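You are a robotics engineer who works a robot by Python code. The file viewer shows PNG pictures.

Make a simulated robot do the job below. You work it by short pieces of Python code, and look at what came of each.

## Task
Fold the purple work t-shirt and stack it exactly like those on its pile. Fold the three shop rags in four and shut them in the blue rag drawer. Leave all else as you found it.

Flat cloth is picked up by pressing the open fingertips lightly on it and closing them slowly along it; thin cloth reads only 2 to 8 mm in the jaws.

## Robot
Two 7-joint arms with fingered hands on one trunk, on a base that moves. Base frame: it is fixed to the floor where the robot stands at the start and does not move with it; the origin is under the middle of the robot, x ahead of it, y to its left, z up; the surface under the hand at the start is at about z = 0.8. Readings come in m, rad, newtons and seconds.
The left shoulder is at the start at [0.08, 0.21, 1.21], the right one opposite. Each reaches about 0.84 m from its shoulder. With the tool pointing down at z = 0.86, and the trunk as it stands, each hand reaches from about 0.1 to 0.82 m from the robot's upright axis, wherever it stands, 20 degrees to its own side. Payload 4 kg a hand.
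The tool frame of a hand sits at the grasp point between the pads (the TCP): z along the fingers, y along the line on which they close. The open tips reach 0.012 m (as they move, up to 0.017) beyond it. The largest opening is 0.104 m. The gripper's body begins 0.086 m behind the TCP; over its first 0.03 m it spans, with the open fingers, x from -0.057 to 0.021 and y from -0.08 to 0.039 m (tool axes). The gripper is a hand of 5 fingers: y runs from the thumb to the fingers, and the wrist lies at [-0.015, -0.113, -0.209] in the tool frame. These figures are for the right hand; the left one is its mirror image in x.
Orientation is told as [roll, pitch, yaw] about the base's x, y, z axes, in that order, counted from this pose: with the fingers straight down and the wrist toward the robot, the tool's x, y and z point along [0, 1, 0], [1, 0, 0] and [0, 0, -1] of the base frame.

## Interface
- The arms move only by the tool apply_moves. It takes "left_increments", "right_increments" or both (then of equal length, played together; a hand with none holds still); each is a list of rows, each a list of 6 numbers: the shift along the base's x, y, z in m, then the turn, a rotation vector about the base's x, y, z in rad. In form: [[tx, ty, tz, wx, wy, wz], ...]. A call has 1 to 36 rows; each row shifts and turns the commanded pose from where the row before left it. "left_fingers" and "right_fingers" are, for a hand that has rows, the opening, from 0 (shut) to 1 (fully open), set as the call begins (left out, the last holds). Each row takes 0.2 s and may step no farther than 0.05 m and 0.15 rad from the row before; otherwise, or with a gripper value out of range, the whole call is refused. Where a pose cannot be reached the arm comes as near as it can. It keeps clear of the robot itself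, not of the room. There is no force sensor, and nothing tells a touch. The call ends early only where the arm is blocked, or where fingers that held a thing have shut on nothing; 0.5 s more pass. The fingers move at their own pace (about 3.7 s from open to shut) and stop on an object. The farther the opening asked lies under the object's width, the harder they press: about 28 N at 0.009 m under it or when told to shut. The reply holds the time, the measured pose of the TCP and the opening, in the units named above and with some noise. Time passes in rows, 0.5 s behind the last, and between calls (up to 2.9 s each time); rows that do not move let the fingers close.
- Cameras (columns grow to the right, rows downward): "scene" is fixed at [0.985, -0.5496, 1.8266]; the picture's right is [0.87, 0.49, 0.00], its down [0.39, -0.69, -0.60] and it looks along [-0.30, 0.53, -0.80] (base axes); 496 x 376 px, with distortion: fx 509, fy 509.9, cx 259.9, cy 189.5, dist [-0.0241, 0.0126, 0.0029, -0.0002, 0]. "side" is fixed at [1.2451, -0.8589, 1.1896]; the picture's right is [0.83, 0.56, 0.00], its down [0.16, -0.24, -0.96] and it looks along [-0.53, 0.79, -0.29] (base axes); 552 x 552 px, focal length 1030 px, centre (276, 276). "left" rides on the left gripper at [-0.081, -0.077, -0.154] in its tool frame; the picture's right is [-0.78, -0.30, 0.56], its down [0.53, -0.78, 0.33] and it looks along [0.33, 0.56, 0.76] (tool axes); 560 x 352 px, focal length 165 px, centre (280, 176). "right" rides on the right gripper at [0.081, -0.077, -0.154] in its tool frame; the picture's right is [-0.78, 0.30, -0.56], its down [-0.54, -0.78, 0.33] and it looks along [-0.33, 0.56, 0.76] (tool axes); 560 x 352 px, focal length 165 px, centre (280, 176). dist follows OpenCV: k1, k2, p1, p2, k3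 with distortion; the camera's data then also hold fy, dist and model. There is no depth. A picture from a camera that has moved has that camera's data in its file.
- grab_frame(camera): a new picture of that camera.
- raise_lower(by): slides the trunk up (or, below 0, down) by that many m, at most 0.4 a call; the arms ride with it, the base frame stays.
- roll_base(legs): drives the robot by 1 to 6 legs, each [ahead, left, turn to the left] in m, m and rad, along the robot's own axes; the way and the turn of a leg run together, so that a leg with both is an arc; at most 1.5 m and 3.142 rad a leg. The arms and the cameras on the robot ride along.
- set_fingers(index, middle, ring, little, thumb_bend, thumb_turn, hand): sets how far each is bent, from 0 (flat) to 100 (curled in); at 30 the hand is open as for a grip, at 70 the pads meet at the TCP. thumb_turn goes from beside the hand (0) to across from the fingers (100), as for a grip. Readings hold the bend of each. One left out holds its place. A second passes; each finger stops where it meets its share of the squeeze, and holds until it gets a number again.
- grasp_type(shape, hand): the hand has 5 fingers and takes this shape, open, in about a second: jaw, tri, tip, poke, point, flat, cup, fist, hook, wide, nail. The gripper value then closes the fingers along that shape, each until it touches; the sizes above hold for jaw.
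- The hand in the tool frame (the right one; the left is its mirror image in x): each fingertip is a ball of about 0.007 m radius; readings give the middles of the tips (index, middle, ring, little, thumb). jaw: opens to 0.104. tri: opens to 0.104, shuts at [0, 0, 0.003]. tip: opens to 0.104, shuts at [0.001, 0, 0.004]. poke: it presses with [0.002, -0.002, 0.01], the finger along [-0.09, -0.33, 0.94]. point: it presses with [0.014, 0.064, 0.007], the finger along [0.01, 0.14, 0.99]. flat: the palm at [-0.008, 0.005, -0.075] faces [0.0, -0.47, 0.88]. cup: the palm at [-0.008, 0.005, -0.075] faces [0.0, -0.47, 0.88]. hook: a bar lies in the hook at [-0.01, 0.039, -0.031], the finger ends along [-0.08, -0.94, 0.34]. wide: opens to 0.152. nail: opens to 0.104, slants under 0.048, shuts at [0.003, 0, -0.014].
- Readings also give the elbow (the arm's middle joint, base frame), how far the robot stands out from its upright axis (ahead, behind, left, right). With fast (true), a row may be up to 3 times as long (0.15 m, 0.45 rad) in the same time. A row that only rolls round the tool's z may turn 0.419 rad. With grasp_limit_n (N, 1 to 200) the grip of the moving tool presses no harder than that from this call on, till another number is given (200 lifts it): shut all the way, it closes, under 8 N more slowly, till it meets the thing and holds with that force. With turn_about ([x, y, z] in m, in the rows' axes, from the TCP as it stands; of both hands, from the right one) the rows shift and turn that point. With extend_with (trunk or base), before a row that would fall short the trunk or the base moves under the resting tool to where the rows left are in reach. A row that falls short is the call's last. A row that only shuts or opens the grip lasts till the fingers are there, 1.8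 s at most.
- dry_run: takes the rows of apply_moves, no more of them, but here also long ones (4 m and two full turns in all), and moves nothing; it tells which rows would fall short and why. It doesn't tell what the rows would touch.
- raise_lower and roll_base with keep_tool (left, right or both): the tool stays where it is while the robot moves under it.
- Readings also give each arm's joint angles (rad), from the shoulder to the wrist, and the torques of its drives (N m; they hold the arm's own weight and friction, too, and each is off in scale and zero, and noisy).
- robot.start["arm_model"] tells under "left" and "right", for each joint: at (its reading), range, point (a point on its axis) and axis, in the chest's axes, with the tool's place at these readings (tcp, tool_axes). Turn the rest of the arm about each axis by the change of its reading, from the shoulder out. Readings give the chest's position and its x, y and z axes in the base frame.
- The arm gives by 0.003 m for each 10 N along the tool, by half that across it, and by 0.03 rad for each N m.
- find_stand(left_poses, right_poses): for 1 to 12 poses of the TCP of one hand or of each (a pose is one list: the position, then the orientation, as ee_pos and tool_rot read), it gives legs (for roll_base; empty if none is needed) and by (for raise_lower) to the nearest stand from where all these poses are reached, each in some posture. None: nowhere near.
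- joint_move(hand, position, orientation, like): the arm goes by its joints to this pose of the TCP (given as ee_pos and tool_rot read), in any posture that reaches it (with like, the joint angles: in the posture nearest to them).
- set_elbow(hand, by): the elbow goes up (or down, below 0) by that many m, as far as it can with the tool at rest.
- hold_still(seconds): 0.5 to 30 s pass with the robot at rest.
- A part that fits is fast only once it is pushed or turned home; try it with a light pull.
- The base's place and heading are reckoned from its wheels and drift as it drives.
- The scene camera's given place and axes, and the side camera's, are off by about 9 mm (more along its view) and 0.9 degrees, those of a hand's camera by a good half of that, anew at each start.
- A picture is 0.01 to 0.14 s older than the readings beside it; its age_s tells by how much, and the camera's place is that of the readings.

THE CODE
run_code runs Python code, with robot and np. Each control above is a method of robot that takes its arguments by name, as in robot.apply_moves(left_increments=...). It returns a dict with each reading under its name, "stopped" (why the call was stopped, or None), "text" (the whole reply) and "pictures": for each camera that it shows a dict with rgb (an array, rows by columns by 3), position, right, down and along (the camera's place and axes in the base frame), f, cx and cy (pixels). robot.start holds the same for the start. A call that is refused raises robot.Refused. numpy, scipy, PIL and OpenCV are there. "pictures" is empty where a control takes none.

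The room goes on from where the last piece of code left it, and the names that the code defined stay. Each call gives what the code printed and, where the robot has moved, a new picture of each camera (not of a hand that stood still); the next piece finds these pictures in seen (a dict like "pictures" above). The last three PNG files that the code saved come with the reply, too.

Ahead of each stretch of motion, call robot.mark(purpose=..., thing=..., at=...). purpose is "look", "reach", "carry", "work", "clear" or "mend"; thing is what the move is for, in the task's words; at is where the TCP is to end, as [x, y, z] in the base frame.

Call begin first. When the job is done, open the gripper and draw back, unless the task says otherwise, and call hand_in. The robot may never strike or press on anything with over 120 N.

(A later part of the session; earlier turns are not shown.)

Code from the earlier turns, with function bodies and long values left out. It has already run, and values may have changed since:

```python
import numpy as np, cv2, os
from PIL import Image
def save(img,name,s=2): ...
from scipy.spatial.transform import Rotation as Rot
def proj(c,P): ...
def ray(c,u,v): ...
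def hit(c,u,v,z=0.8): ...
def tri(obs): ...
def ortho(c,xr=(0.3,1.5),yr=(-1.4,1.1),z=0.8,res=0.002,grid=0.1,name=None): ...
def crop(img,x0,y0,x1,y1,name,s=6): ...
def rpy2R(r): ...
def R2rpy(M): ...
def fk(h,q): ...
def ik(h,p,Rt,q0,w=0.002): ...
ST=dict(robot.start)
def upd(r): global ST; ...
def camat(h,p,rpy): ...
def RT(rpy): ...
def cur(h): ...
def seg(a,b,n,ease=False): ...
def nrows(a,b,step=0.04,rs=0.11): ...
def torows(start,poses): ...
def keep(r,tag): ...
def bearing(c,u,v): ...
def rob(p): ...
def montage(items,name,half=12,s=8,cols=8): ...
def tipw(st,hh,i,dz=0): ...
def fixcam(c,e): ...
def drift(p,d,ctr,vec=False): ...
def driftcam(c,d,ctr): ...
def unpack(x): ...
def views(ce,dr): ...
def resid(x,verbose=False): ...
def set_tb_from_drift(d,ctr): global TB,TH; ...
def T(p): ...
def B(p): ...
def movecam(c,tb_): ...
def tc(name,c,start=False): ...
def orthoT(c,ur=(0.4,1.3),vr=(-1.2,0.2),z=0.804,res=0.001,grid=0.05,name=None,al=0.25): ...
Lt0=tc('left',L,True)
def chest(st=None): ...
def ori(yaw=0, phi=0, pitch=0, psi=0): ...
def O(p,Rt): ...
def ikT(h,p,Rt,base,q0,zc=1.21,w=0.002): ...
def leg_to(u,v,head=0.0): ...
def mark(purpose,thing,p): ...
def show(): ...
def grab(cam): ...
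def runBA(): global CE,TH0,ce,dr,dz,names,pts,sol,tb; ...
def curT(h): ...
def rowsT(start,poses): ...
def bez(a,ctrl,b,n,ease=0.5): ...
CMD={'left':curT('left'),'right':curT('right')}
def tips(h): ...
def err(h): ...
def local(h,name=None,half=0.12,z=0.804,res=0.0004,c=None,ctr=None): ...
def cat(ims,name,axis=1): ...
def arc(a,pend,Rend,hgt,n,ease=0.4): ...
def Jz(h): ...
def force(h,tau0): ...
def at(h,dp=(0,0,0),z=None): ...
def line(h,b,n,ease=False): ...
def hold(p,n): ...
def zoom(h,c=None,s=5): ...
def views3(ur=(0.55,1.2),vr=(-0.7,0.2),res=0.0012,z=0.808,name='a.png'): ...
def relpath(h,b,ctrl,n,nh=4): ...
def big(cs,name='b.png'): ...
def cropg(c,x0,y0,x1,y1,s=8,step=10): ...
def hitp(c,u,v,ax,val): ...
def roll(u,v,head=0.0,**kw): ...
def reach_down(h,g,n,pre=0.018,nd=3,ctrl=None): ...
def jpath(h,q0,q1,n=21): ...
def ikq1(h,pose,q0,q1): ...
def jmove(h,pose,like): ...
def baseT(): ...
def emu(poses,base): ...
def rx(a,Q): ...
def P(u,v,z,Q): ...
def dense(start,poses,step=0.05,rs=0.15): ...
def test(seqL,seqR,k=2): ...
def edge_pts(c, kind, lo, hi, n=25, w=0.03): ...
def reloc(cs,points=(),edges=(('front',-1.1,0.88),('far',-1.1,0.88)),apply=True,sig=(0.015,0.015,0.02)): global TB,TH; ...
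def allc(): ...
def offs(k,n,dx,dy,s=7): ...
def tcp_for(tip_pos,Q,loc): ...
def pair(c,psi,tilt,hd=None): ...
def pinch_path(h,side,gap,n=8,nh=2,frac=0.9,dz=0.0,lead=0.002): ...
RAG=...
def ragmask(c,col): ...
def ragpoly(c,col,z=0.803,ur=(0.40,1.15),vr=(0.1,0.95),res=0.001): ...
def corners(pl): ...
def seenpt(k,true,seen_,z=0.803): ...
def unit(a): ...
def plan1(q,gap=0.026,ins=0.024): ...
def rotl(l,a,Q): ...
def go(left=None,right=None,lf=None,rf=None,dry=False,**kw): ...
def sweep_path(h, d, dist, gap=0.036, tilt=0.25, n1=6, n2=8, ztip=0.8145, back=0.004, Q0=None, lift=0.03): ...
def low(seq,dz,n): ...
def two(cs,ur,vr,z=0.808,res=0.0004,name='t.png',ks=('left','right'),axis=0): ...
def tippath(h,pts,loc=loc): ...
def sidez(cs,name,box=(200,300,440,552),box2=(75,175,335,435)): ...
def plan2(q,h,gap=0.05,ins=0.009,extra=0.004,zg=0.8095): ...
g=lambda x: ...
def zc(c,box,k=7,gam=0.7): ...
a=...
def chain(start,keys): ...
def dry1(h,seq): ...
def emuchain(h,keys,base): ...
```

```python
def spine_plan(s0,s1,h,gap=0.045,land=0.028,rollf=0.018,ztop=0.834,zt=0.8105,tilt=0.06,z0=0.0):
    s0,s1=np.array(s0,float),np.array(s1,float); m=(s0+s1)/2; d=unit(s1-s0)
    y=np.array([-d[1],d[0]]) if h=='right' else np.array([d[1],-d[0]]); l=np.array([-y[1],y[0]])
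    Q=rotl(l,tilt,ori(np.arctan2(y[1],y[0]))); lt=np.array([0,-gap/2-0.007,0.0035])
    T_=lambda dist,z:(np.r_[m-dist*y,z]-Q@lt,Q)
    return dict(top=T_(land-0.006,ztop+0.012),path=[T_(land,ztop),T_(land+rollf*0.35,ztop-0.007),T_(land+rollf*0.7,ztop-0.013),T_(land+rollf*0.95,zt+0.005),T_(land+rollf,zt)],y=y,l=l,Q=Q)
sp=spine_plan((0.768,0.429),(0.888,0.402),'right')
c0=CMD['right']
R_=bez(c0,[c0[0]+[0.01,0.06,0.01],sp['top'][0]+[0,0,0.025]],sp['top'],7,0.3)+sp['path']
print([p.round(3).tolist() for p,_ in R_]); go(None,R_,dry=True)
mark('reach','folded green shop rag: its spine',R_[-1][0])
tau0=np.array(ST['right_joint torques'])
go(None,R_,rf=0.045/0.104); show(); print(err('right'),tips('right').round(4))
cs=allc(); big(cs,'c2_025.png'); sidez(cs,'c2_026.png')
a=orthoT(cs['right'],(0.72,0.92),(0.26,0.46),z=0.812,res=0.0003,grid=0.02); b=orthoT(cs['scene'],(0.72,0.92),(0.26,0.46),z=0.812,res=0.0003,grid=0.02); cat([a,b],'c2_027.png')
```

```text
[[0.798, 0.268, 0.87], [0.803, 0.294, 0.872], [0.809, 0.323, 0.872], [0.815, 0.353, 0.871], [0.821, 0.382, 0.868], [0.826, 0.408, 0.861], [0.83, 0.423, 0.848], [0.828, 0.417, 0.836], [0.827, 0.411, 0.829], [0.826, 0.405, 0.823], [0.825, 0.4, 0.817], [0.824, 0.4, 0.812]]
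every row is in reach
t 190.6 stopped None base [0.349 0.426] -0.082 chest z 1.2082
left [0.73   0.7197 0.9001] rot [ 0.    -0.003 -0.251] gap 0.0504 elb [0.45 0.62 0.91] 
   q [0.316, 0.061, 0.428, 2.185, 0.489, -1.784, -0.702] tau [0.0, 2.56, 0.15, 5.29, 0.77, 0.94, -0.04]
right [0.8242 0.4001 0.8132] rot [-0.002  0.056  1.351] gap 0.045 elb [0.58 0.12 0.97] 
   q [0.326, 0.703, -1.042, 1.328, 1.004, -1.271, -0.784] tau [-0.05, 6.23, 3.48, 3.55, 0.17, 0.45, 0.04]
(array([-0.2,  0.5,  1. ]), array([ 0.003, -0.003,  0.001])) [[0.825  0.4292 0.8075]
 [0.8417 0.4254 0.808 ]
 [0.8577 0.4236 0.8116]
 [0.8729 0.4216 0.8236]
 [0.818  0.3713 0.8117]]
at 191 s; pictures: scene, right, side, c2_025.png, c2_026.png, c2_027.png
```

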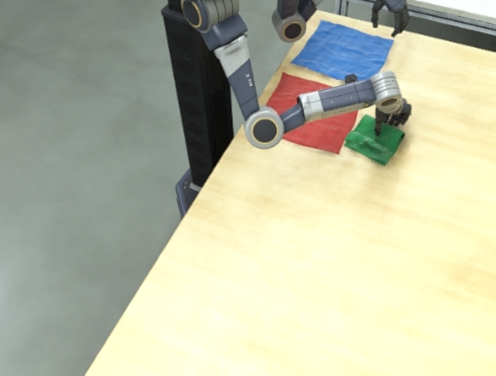

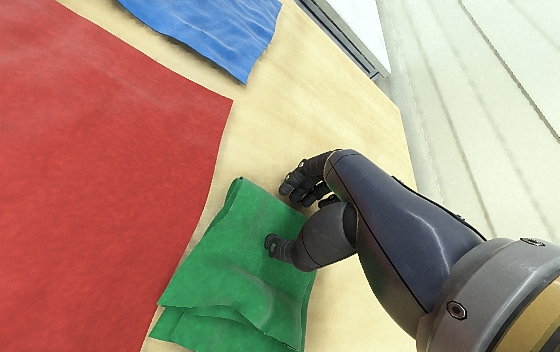

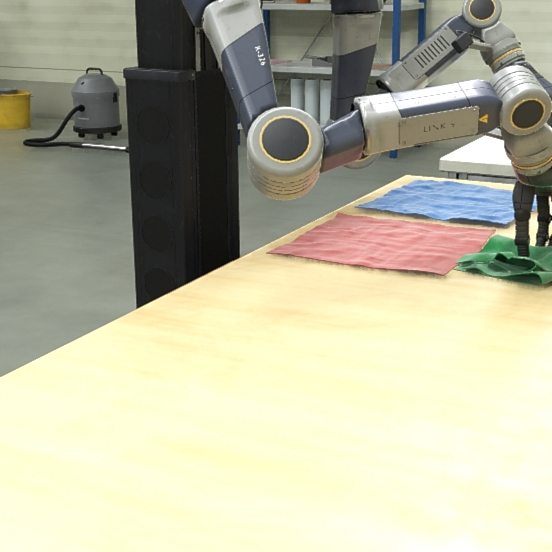

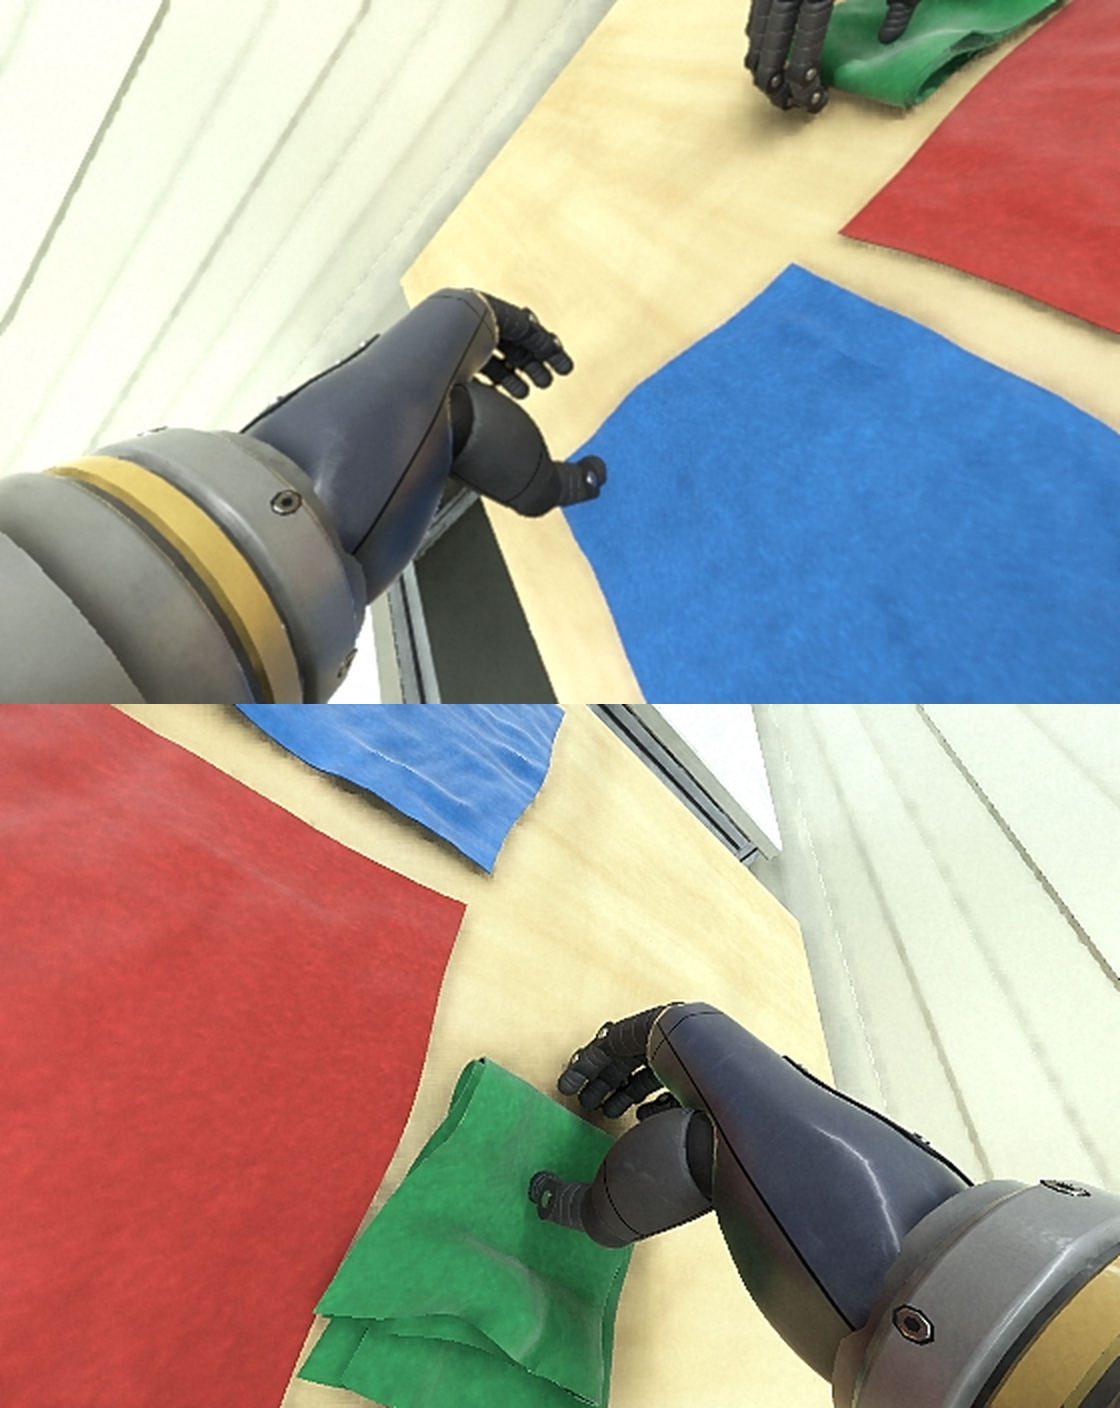

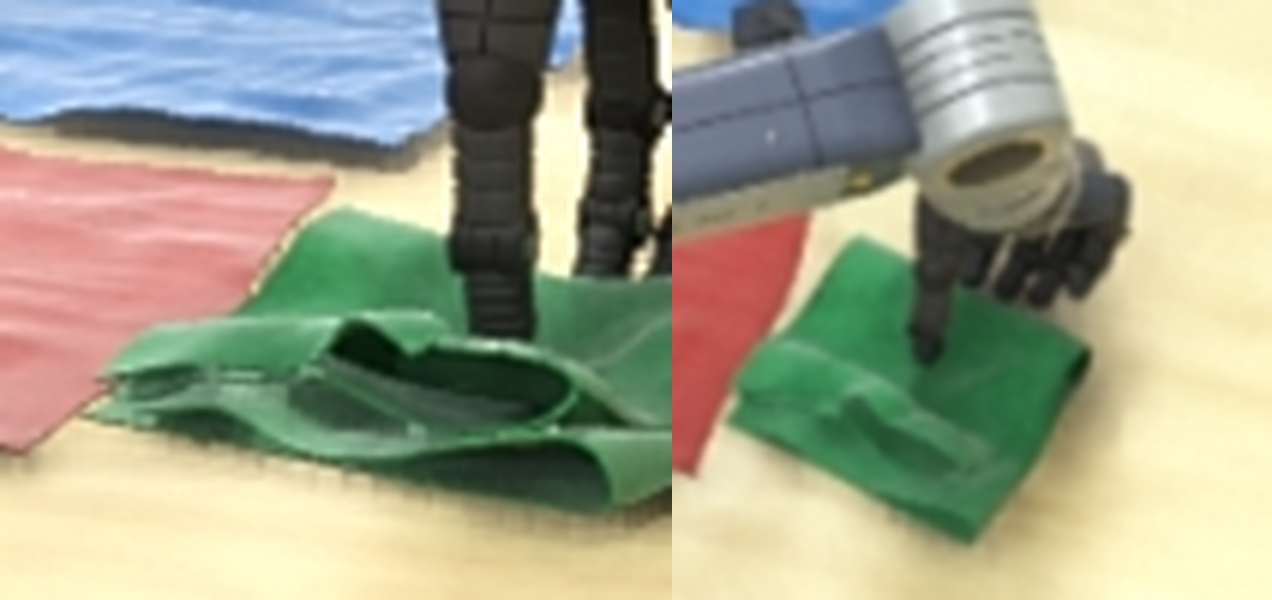

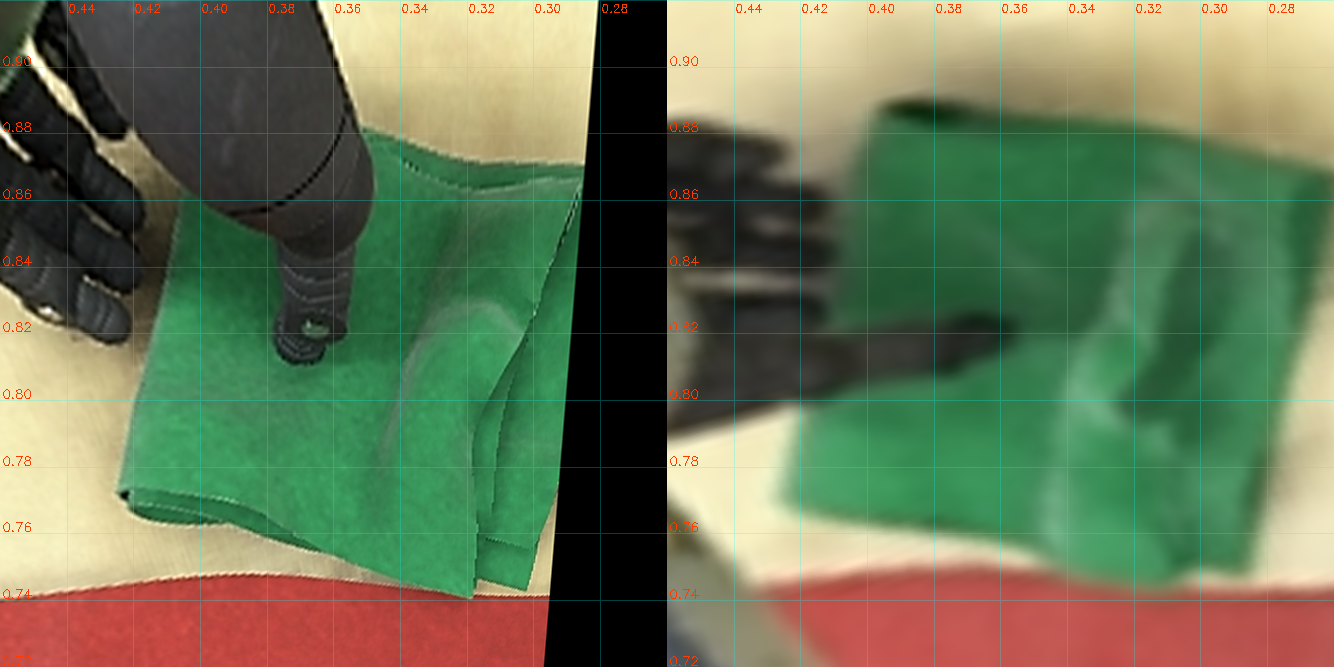

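```python
go(None,pinch_path('right',-1,0.045,n=8,nh=2,frac=0.8,dz=-0.001),rf=0)
print(np.round(ST['right_fingertips'],4), ST['right_gap'] if 'right_gap' in ST else None); show(); print(err('right'))
cs=allc(); a=zc(cs['right'],(150,310,160,340),5); b=zc(cs['left'],(0,100,360,520),8); cat([a,b],'c2_028.png'); sidez(cs,'c2_029.png')
```

```text
[[ 0.0065  0.0049  0.0042]
 [-0.012   0.0032  0.0045]
 [-0.0277  0.      0.0002]
 [-0.0419  0.0012 -0.0118]
 [ 0.0007 -0.0116  0.0042]] None
t 193.0 stopped None base [0.349 0.426] -0.082 chest z 1.2082
left [0.73   0.7198 0.8998] rot [ 0.    -0.003 -0.251] gap 0.0504 elb [0.45 0.62 0.91] 
   q [0.316, 0.061, 0.428, 2.183, 0.489, -1.784, -0.702] tau [0.25, 2.88, 0.15, 5.56, 0.82, 0.77, -0.04]
right [0.8205 0.3827 0.814 ] rot [-0.004  0.058  1.351] gap 0.0 elb [0.57 0.11 0.97] 
   q [0.384, 0.682, -1.045, 1.361, 1.002, -1.3, -0.815] tau [0.17, 5.32, 1.87, 2.73, -0.03, -0.01, 0.08]
(array([0.1, 0.7, 2.8]), array([ 0.001, -0.004,  0.002]))
at 193 s; pictures: scene, right, side, c2_029.png
```

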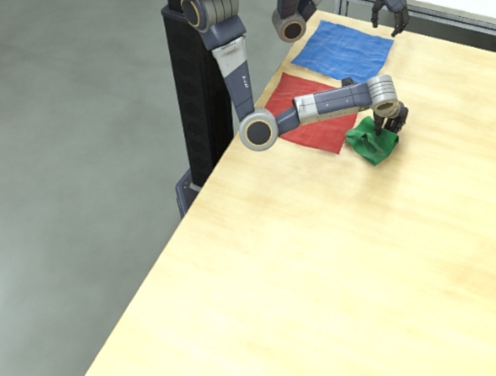

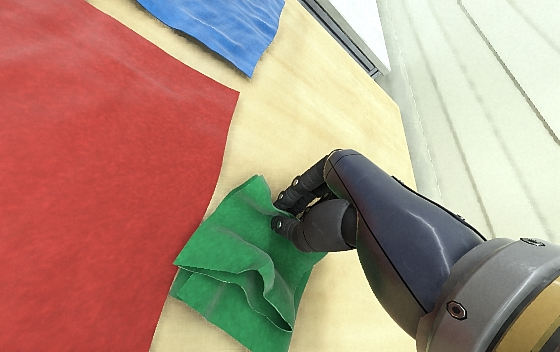

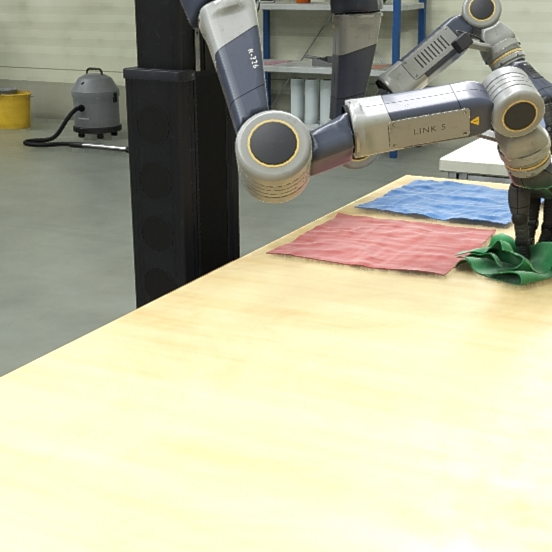

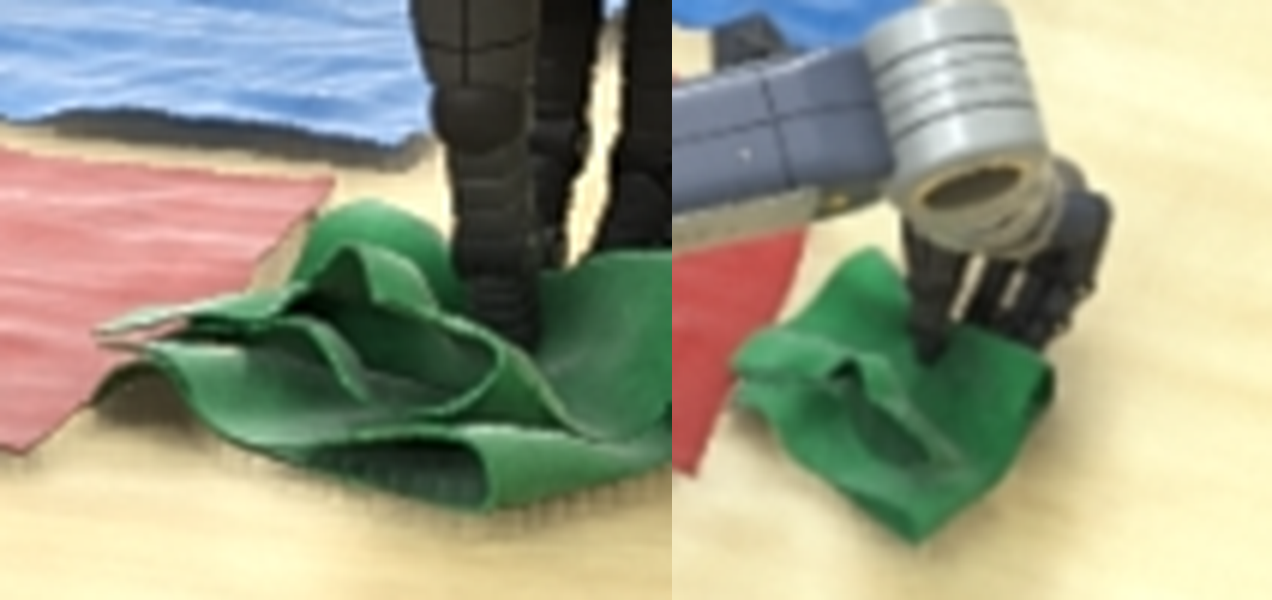

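```python
c0=CMD['right']; hold_p=P(0.80,0.17,0.975,ori(1.40))
R_=bez(c0,[c0[0]+[0,-0.005,0.14],c0[0]+[-0.005,-0.06,0.17]],hold_p,14,0.5)
go(None,R_,dry=True)
mark('carry','folded green shop rag',hold_p[0])
go(None,R_); show(); print(np.round(ST['right_fingertips'],4))
cs=allc(); cat([zc(cs['right'],(120,352,120,400),3),zc(cs['side'],(120,300,400,552),4)[:696],zc(cs['scene'],(60,220,320,450),4)],'c2_030.png')
```

```text
every row is in reach
t 196.7 stopped None base [0.349 0.426] -0.082 chest z 1.2089
left [0.73   0.7189 0.9001] rot [ 0.    -0.002 -0.251] gap 0.0504 elb [0.45 0.62 0.91] 
   q [0.316, 0.059, 0.428, 2.183, 0.489, -1.78, -0.703] tau [-0.07, 2.65, 0.21, 5.19, 0.73, 0.71, -0.02]
right [0.7994 0.169  0.9746] rot [ 0.003 -0.005  1.403] gap 0.0 elb [0.54 0.   1.03] 
   q [0.887, 0.988, -0.925, 1.501, 1.48, -1.773, -1.033] tau [-0.39, 7.9, 4.62, 2.66, 0.52, 0.54, 0.11]
[[ 0.0043  0.0075  0.0053]
 [-0.013   0.0026  0.0058]
 [-0.0277  0.      0.0002]
 [-0.0419  0.0012 -0.0118]
 [ 0.0009 -0.0082  0.0031]]
at 197 s; pictures: scene, right, side, c2_030.png
```

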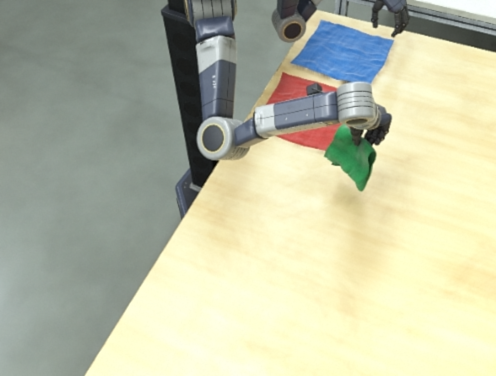

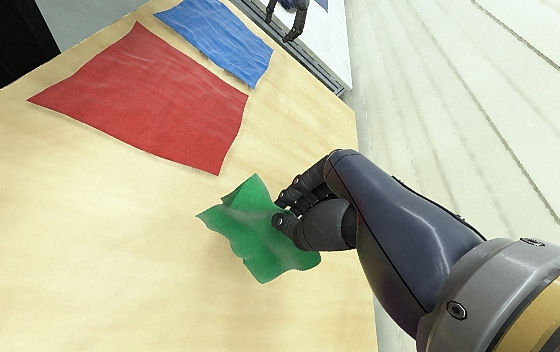

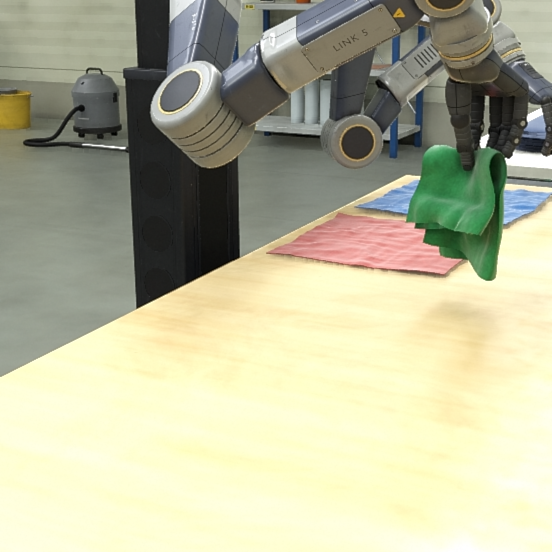

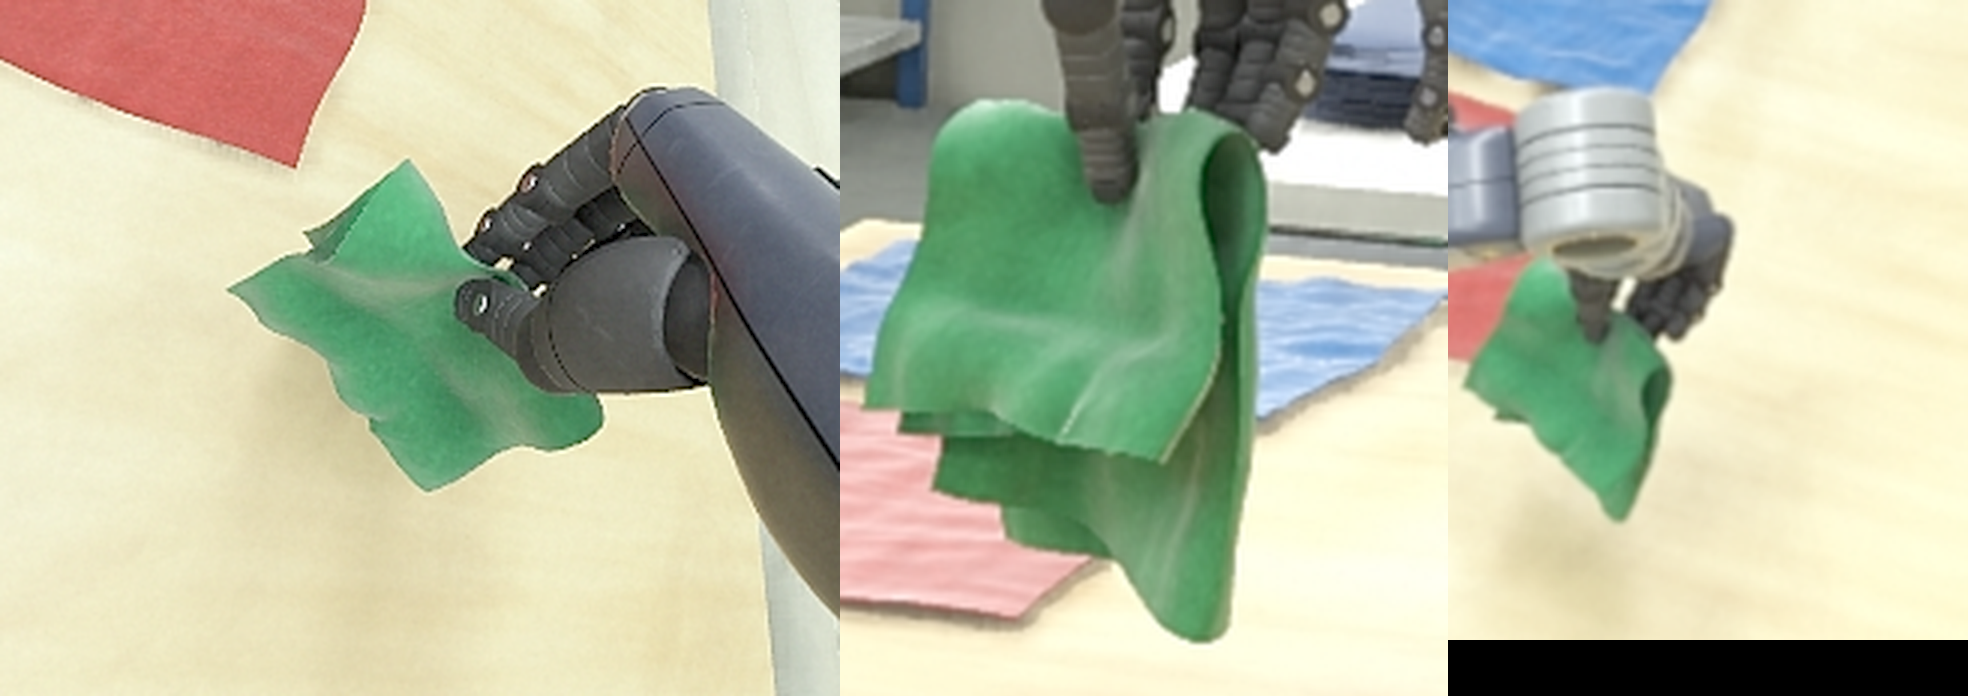

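```python
def plan1b(q,gap=0.04,ins=0.024,edge=0.008,zg=0.8085,extra=0.003):
    FL,FR,NL,NR=[np.array(q[k],float) for k in('FL','FR','NL','NR')]
    f=unit(FL+FR-NL-NR); l=np.array([-f[1],f[0]]); yaw=np.arctan2(f[1],f[0]); tipd=gap/2+0.007; out={}
    for h,Fc,Nc,s in(('left',FL,NL,-1),('right',FR,NR,1)):
        Q0=ori(yaw+0.22*s); yy=Q0[:2,1]; Q=rotl(np.array([-yy[1],yy[0]]),-0.012,Q0); g=Fc+s*ins*l-(edge+tipd)*f
        thumb=g-tipd*yy; back=(Fc-thumb)@f; side=(thumb-Fc)@l
        e=Nc+side*l+(back+extra)*f+0.008*yy
        out[h]=dict(g=P(g[0],g[1],zg,Q),e=np.array([e[0],e[1],0.821]),edge=Nc+side*l,Q0=Q0,back=back)
    return out,f,l
for base in [(0.04,0.53,0),(0.07,0.53,0),(0.10,0.53,0)]:
  for col in('blue','red'):
    pp,f,l=plan1b(RAG[col])
    for h in('left','right'):
        k=[((pp[h]['g'][0]+[0,0,0.04],pp[h]['g'][1]),8),(pp[h]['g'],2),((pp[h]['e'],rotl(l,-0.35,pp[h]['Q0'])),6),((np.r_[pp[h]['edge']-0.03*f,0.825],rotl(l,0.25,pp[h]['Q0'])),6)]
        print(base,col,h,dry1(h,emuchain(h,k,base))[:200])
```

```text
(0.04, 0.53, 0) blue left every row is in reach
(0.04, 0.53, 0) blue right every row is in reach
(0.04, 0.53, 0) red left every row is in reach
(0.04, 0.53, 0) red right every row is in reach
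(0.07, 0.53, 0) blue left every row is in reach
(0.07, 0.53, 0) blue right every row is in reach
(0.07, 0.53, 0) red left every row is in reach
(0.07, 0.53, 0) red right every row is in reach
(0.1, 0.53, 0) blue left every row is in reach
(0.1, 0.53, 0) blue right every row is in reach
(0.1, 0.53, 0) red left every row is in reach
(0.1, 0.53, 0) red right every row is in reach
at 198 s; pictures: scene, side
```

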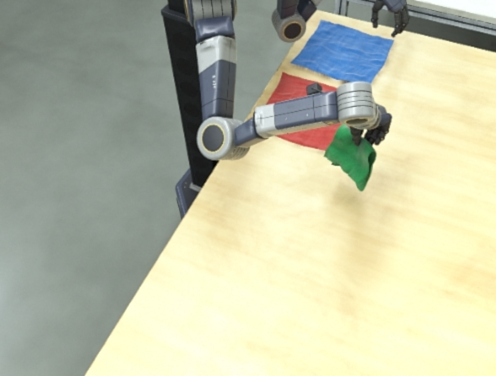

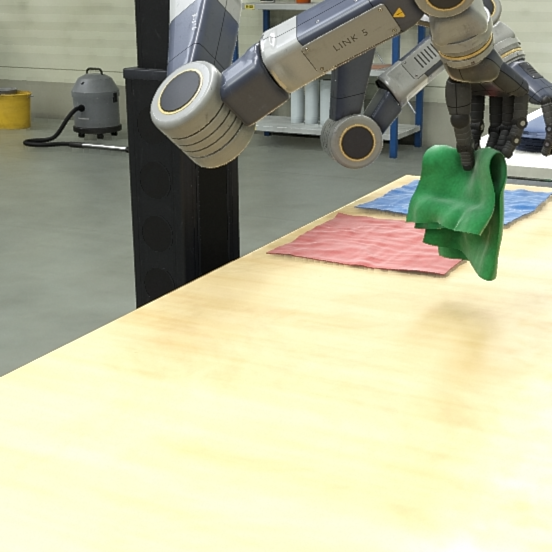

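```python
tgt=(0.05,0.53,0.0)
b0=baseT(); Rz=Rot.from_euler('z',tgt[2]-b0[2]).as_matrix()
pe=Rz@(CMD['right'][0]-[b0[0],b0[1],0])+[tgt[0],tgt[1],0]
mark('carry','folded green shop rag, back to the blue rag drawer',pe)
roll(*tgt); show()
cs=allc(); big(cs,'c2_031.png')
cat([orthoT(cs[k],(0.35,0.85),(0.15,0.95),z=0.802,res=0.001) for k in('left','right')],'c2_032.png',0)
```

```text
t 200.5 stopped None base [0.054 0.527] -0.006 chest z 1.2089
left [0.4087 0.8482 0.9004] rot [ 0.    -0.003 -0.178] gap 0.0504 elb [0.14 0.73 0.91] 
   q [0.316, 0.058, 0.429, 2.185, 0.49, -1.782, -0.703] tau [-0.33, 2.98, -0.02, 4.85, 0.7, 0.93, -0.01]
right [0.5181 0.3052 0.9757] rot [ 0.002 -0.003  1.473] gap 0.0 elb [0.27 0.12 1.03] 
   q [0.887, 0.988, -0.923, 1.504, 1.478, -1.773, -1.028] tau [-0.29, 7.43, 4.6, 2.45, 0.48, 0.59, 0.06]
at 201 s; pictures: scene, right, left, side, c2_031.png, c2_032.png
```

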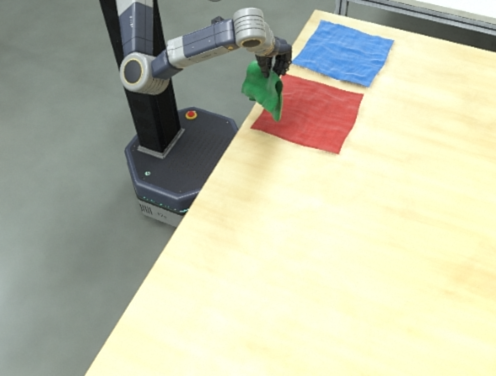

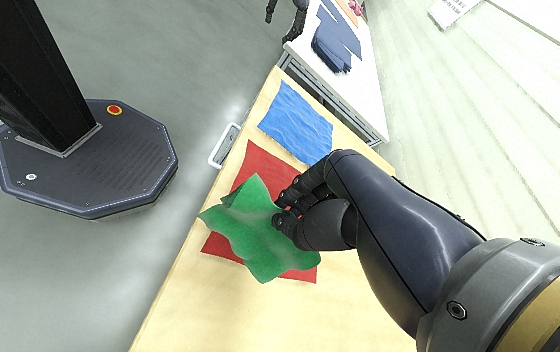

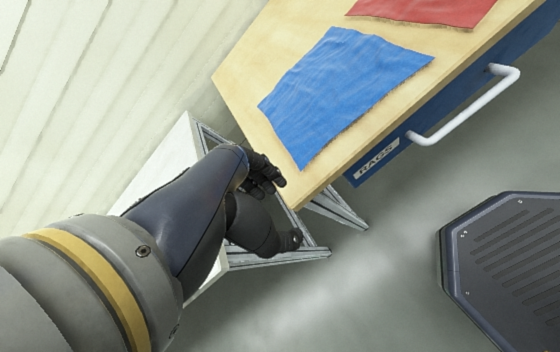

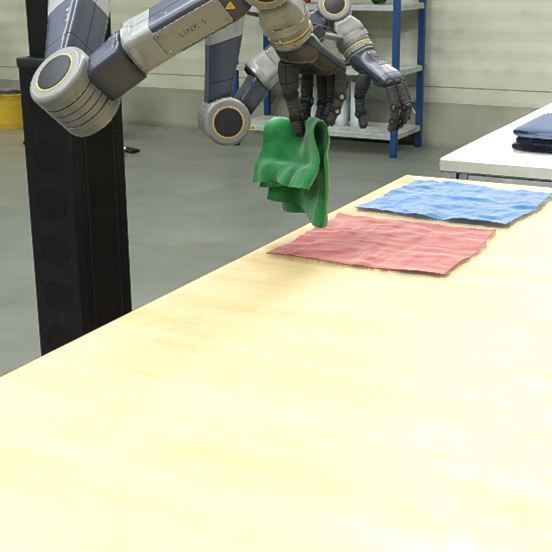

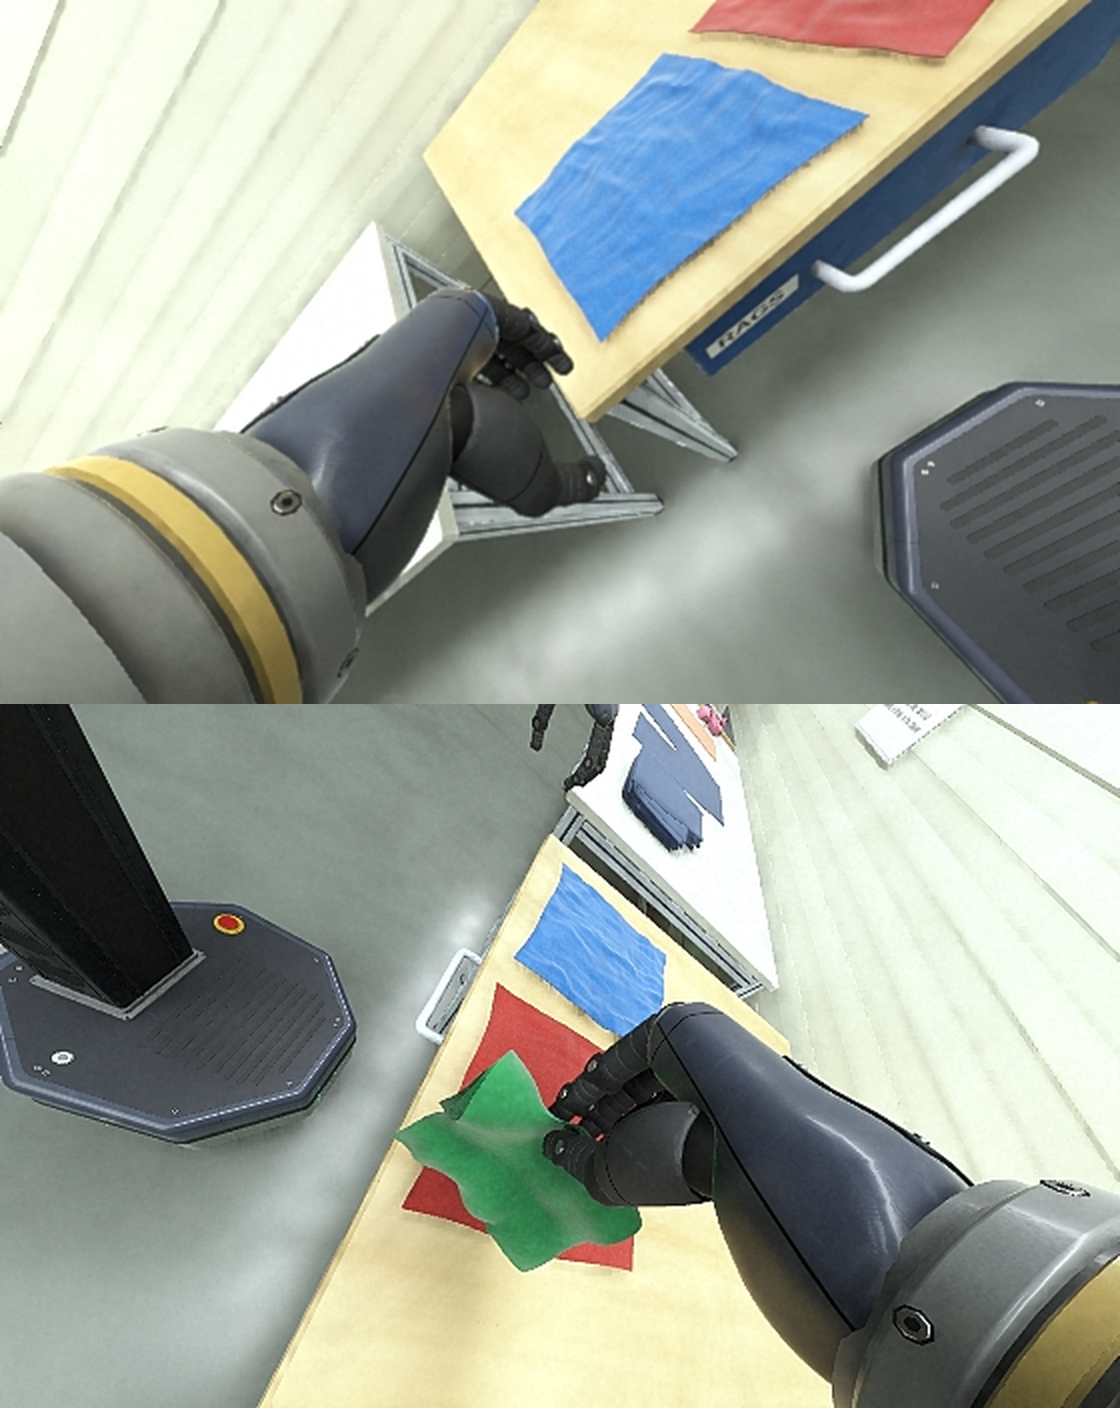

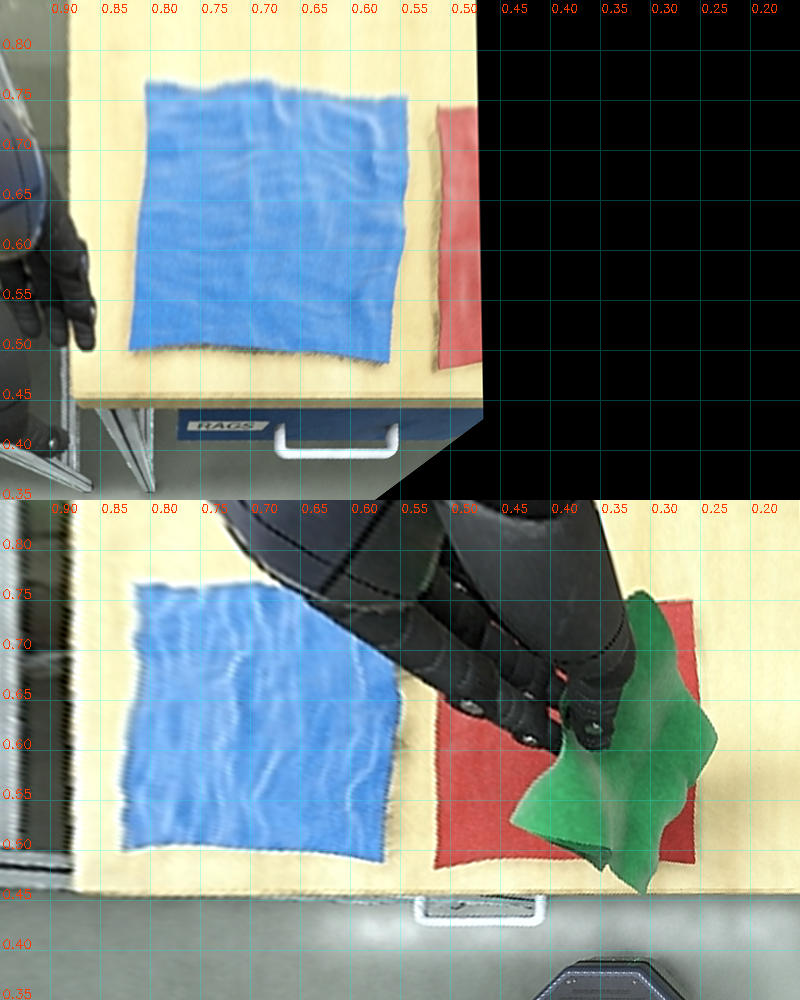

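```python
pts=[seenpt('left',RAG['red']['NL'],(0.480,0.512)),seenpt('right',RAG['red']['NL'],(0.482,0.516)),seenpt('right',RAG['red']['NR'],(0.487,0.256)),seenpt('left',RAG['blue']['NR'],(0.487,0.562))]
reloc(cs,pts,edges=(('front',0.0,0.88),('far',0.3,0.88),('left',0.46,1.2)))
cs=allc()
cat([zc(cs['left'],(0,200,320,560),4),zc(cs['right'],(100,200,180,280),8)],'c2_033.png')
```

```text
edges 177 1.59 {('right', 'far'): (6, 0.22), ('left', 'front'): (16, -4.25), ('right', 'front'): (45, 0.33), ('left', 'left'): (51, 0.09), ('right', 'left'): (56, 0.7), ('left', 'far'): (3, 0.03)} pts [array([2.2, 0.4]), array([-2.2,  0. ]), array([-2.1,  1. ]), array([0.2, 3.1])]
shift [ 0.001   0.0049 -0.0074]
at 201 s; pictures: c2_033.png
```

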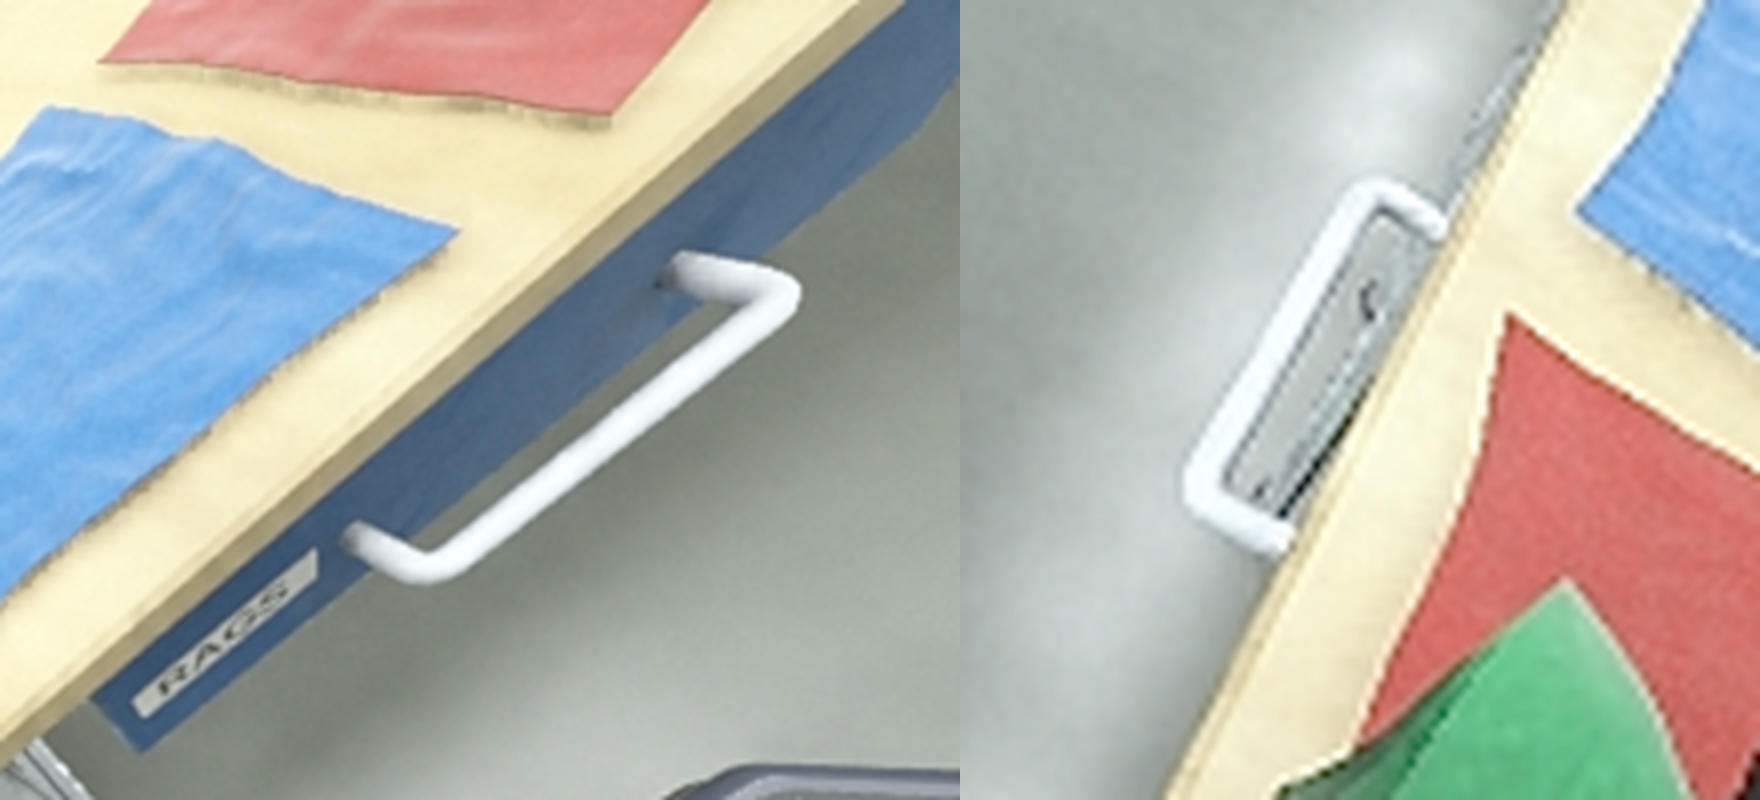

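```python
Lp=lambda x,y:(cs['left'],320+x/4,y/4); Rp=lambda x,y:(cs['right'],180+(x-960)/8,100+y/8)
cl=[Lp(432,572),Rp(1368,186),(Lt0,680/3,924/3)]; cr=[Lp(795,290),Rp(1195,497),(Lt0,780/3,860/3)]
for c in (cl,cr): print(tri(c),tri(c[:2]))
zb=0.715
for p in (Lp(352,535),Lp(680,270)): print('post',hitp(*p,2,zb).round(4))
for uf in(0.46,0.465):
    print(uf,[hitp(*p,0,uf).round(3) for p in (Lp(140,752),Lp(90,700),Lp(918,130),Lp(958,70),Lp(352,535),Lp(680,270))])
print('table lower edge',[hitp(*p,0,0.4547).round(3) for p in (Lp(90,700),Lp(600,255),Lp(590,232))])
```

```text
(array([0.42874971, 0.62359369, 0.6962945 ]), [array([0.8, 0.7]), array([-0.4,  0.2]), array([-0.6, -0.7])]) (array([0.42980384, 0.62387215, 0.69773529]), [array([0.2, 0.1]), array([0.1, 0. ])])
(array([0.42862856, 0.46620848, 0.6979276 ]), [array([-0.6,  0. ]), array([-0.6, -0.2]), array([-0.1, -0.3])]) (array([0.42908067, 0.46612943, 0.69797521]), [array([-0.9, -0.1]), array([-0.4, -0.1])])
post [0.4606 0.6343 0.715 ]
post [0.4578 0.4829 0.715 ]
0.46 [array([0.46 , 0.769, 0.671]), array([0.46 , 0.773, 0.765]), array([0.46 , 0.351, 0.658]), array([0.46 , 0.353, 0.684]), array([0.46 , 0.635, 0.717]), array([0.46 , 0.478, 0.709])]
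0.465 [array([0.465, 0.769, 0.657]), array([0.465, 0.772, 0.755]), array([0.465, 0.335, 0.643]), array([0.465, 0.337, 0.67 ]), array([0.465, 0.629, 0.704]), array([0.465, 0.466, 0.696])]
table lower edge [array([0.455, 0.773, 0.777]), array([0.455, 0.543, 0.782]), array([0.455, 0.553, 0.8  ])]
at 201 s; pictures: none, as the robot has not moved
```

```python
BAR=np.array([0.430,0.545,0.698])
Qh=ori(0,0,-0.45); gH=(BAR+Qh@np.array([0,-0.002,0.010]),Qh); preH=(gH[0]-Qh[:,2]*0.05,Qh)
print(gH[0],preH[0])
c0=CMD['left']
L_=bez(c0,[[0.385,0.68,0.90],[0.375,0.55,0.83]],preH,13,0.4)
pull=[(BAR+[-d,0,0]+ori(0,0,p)@np.array([0,0,0.010]),ori(0,0,p)) for d,p in((0.03,-0.45),(0.08,-0.35),(0.13,-0.2),(0.18,-0.05),(0.23,0.1))]
print(dry1('left',L_+seg(preH,gH,2)+chain(gH,[(p,2) for p in pull])))
mark('reach','handle of the blue rag drawer',gH[0])
go(L_,None,lf=0.026/0.104); show()
cs=allc(); big(cs,'c2_034.png')
```

```text
[0.43254876 0.545      0.6881256 ] [0.41080048 0.545      0.73314795]
every row is in reach
t 204.4 stopped None base [0.055 0.532] -0.014 chest z 1.2092
left [0.4118 0.5443 0.733 ] rot [-0.002 -0.447  0.001] gap 0.0263 elb [-0.03  0.7   0.96] 
   q [0.337, -0.565, -0.787, 1.593, -1.663, -0.501, 1.473] tau [-0.5, -1.75, -2.54, 6.54, -0.9, 0.05, 0.05]
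right [0.5183 0.3061 0.975 ] rot [ 0.004 -0.003  1.465] gap 0.0 elb [0.27 0.12 1.03] 
   q [0.885, 0.99, -0.925, 1.501, 1.477, -1.772, -1.03] tau [0.3, 7.14, 4.66, 2.98, 0.53, 0.49, 0.09]
at 204 s; pictures: scene, left, side, c2_034.png
```

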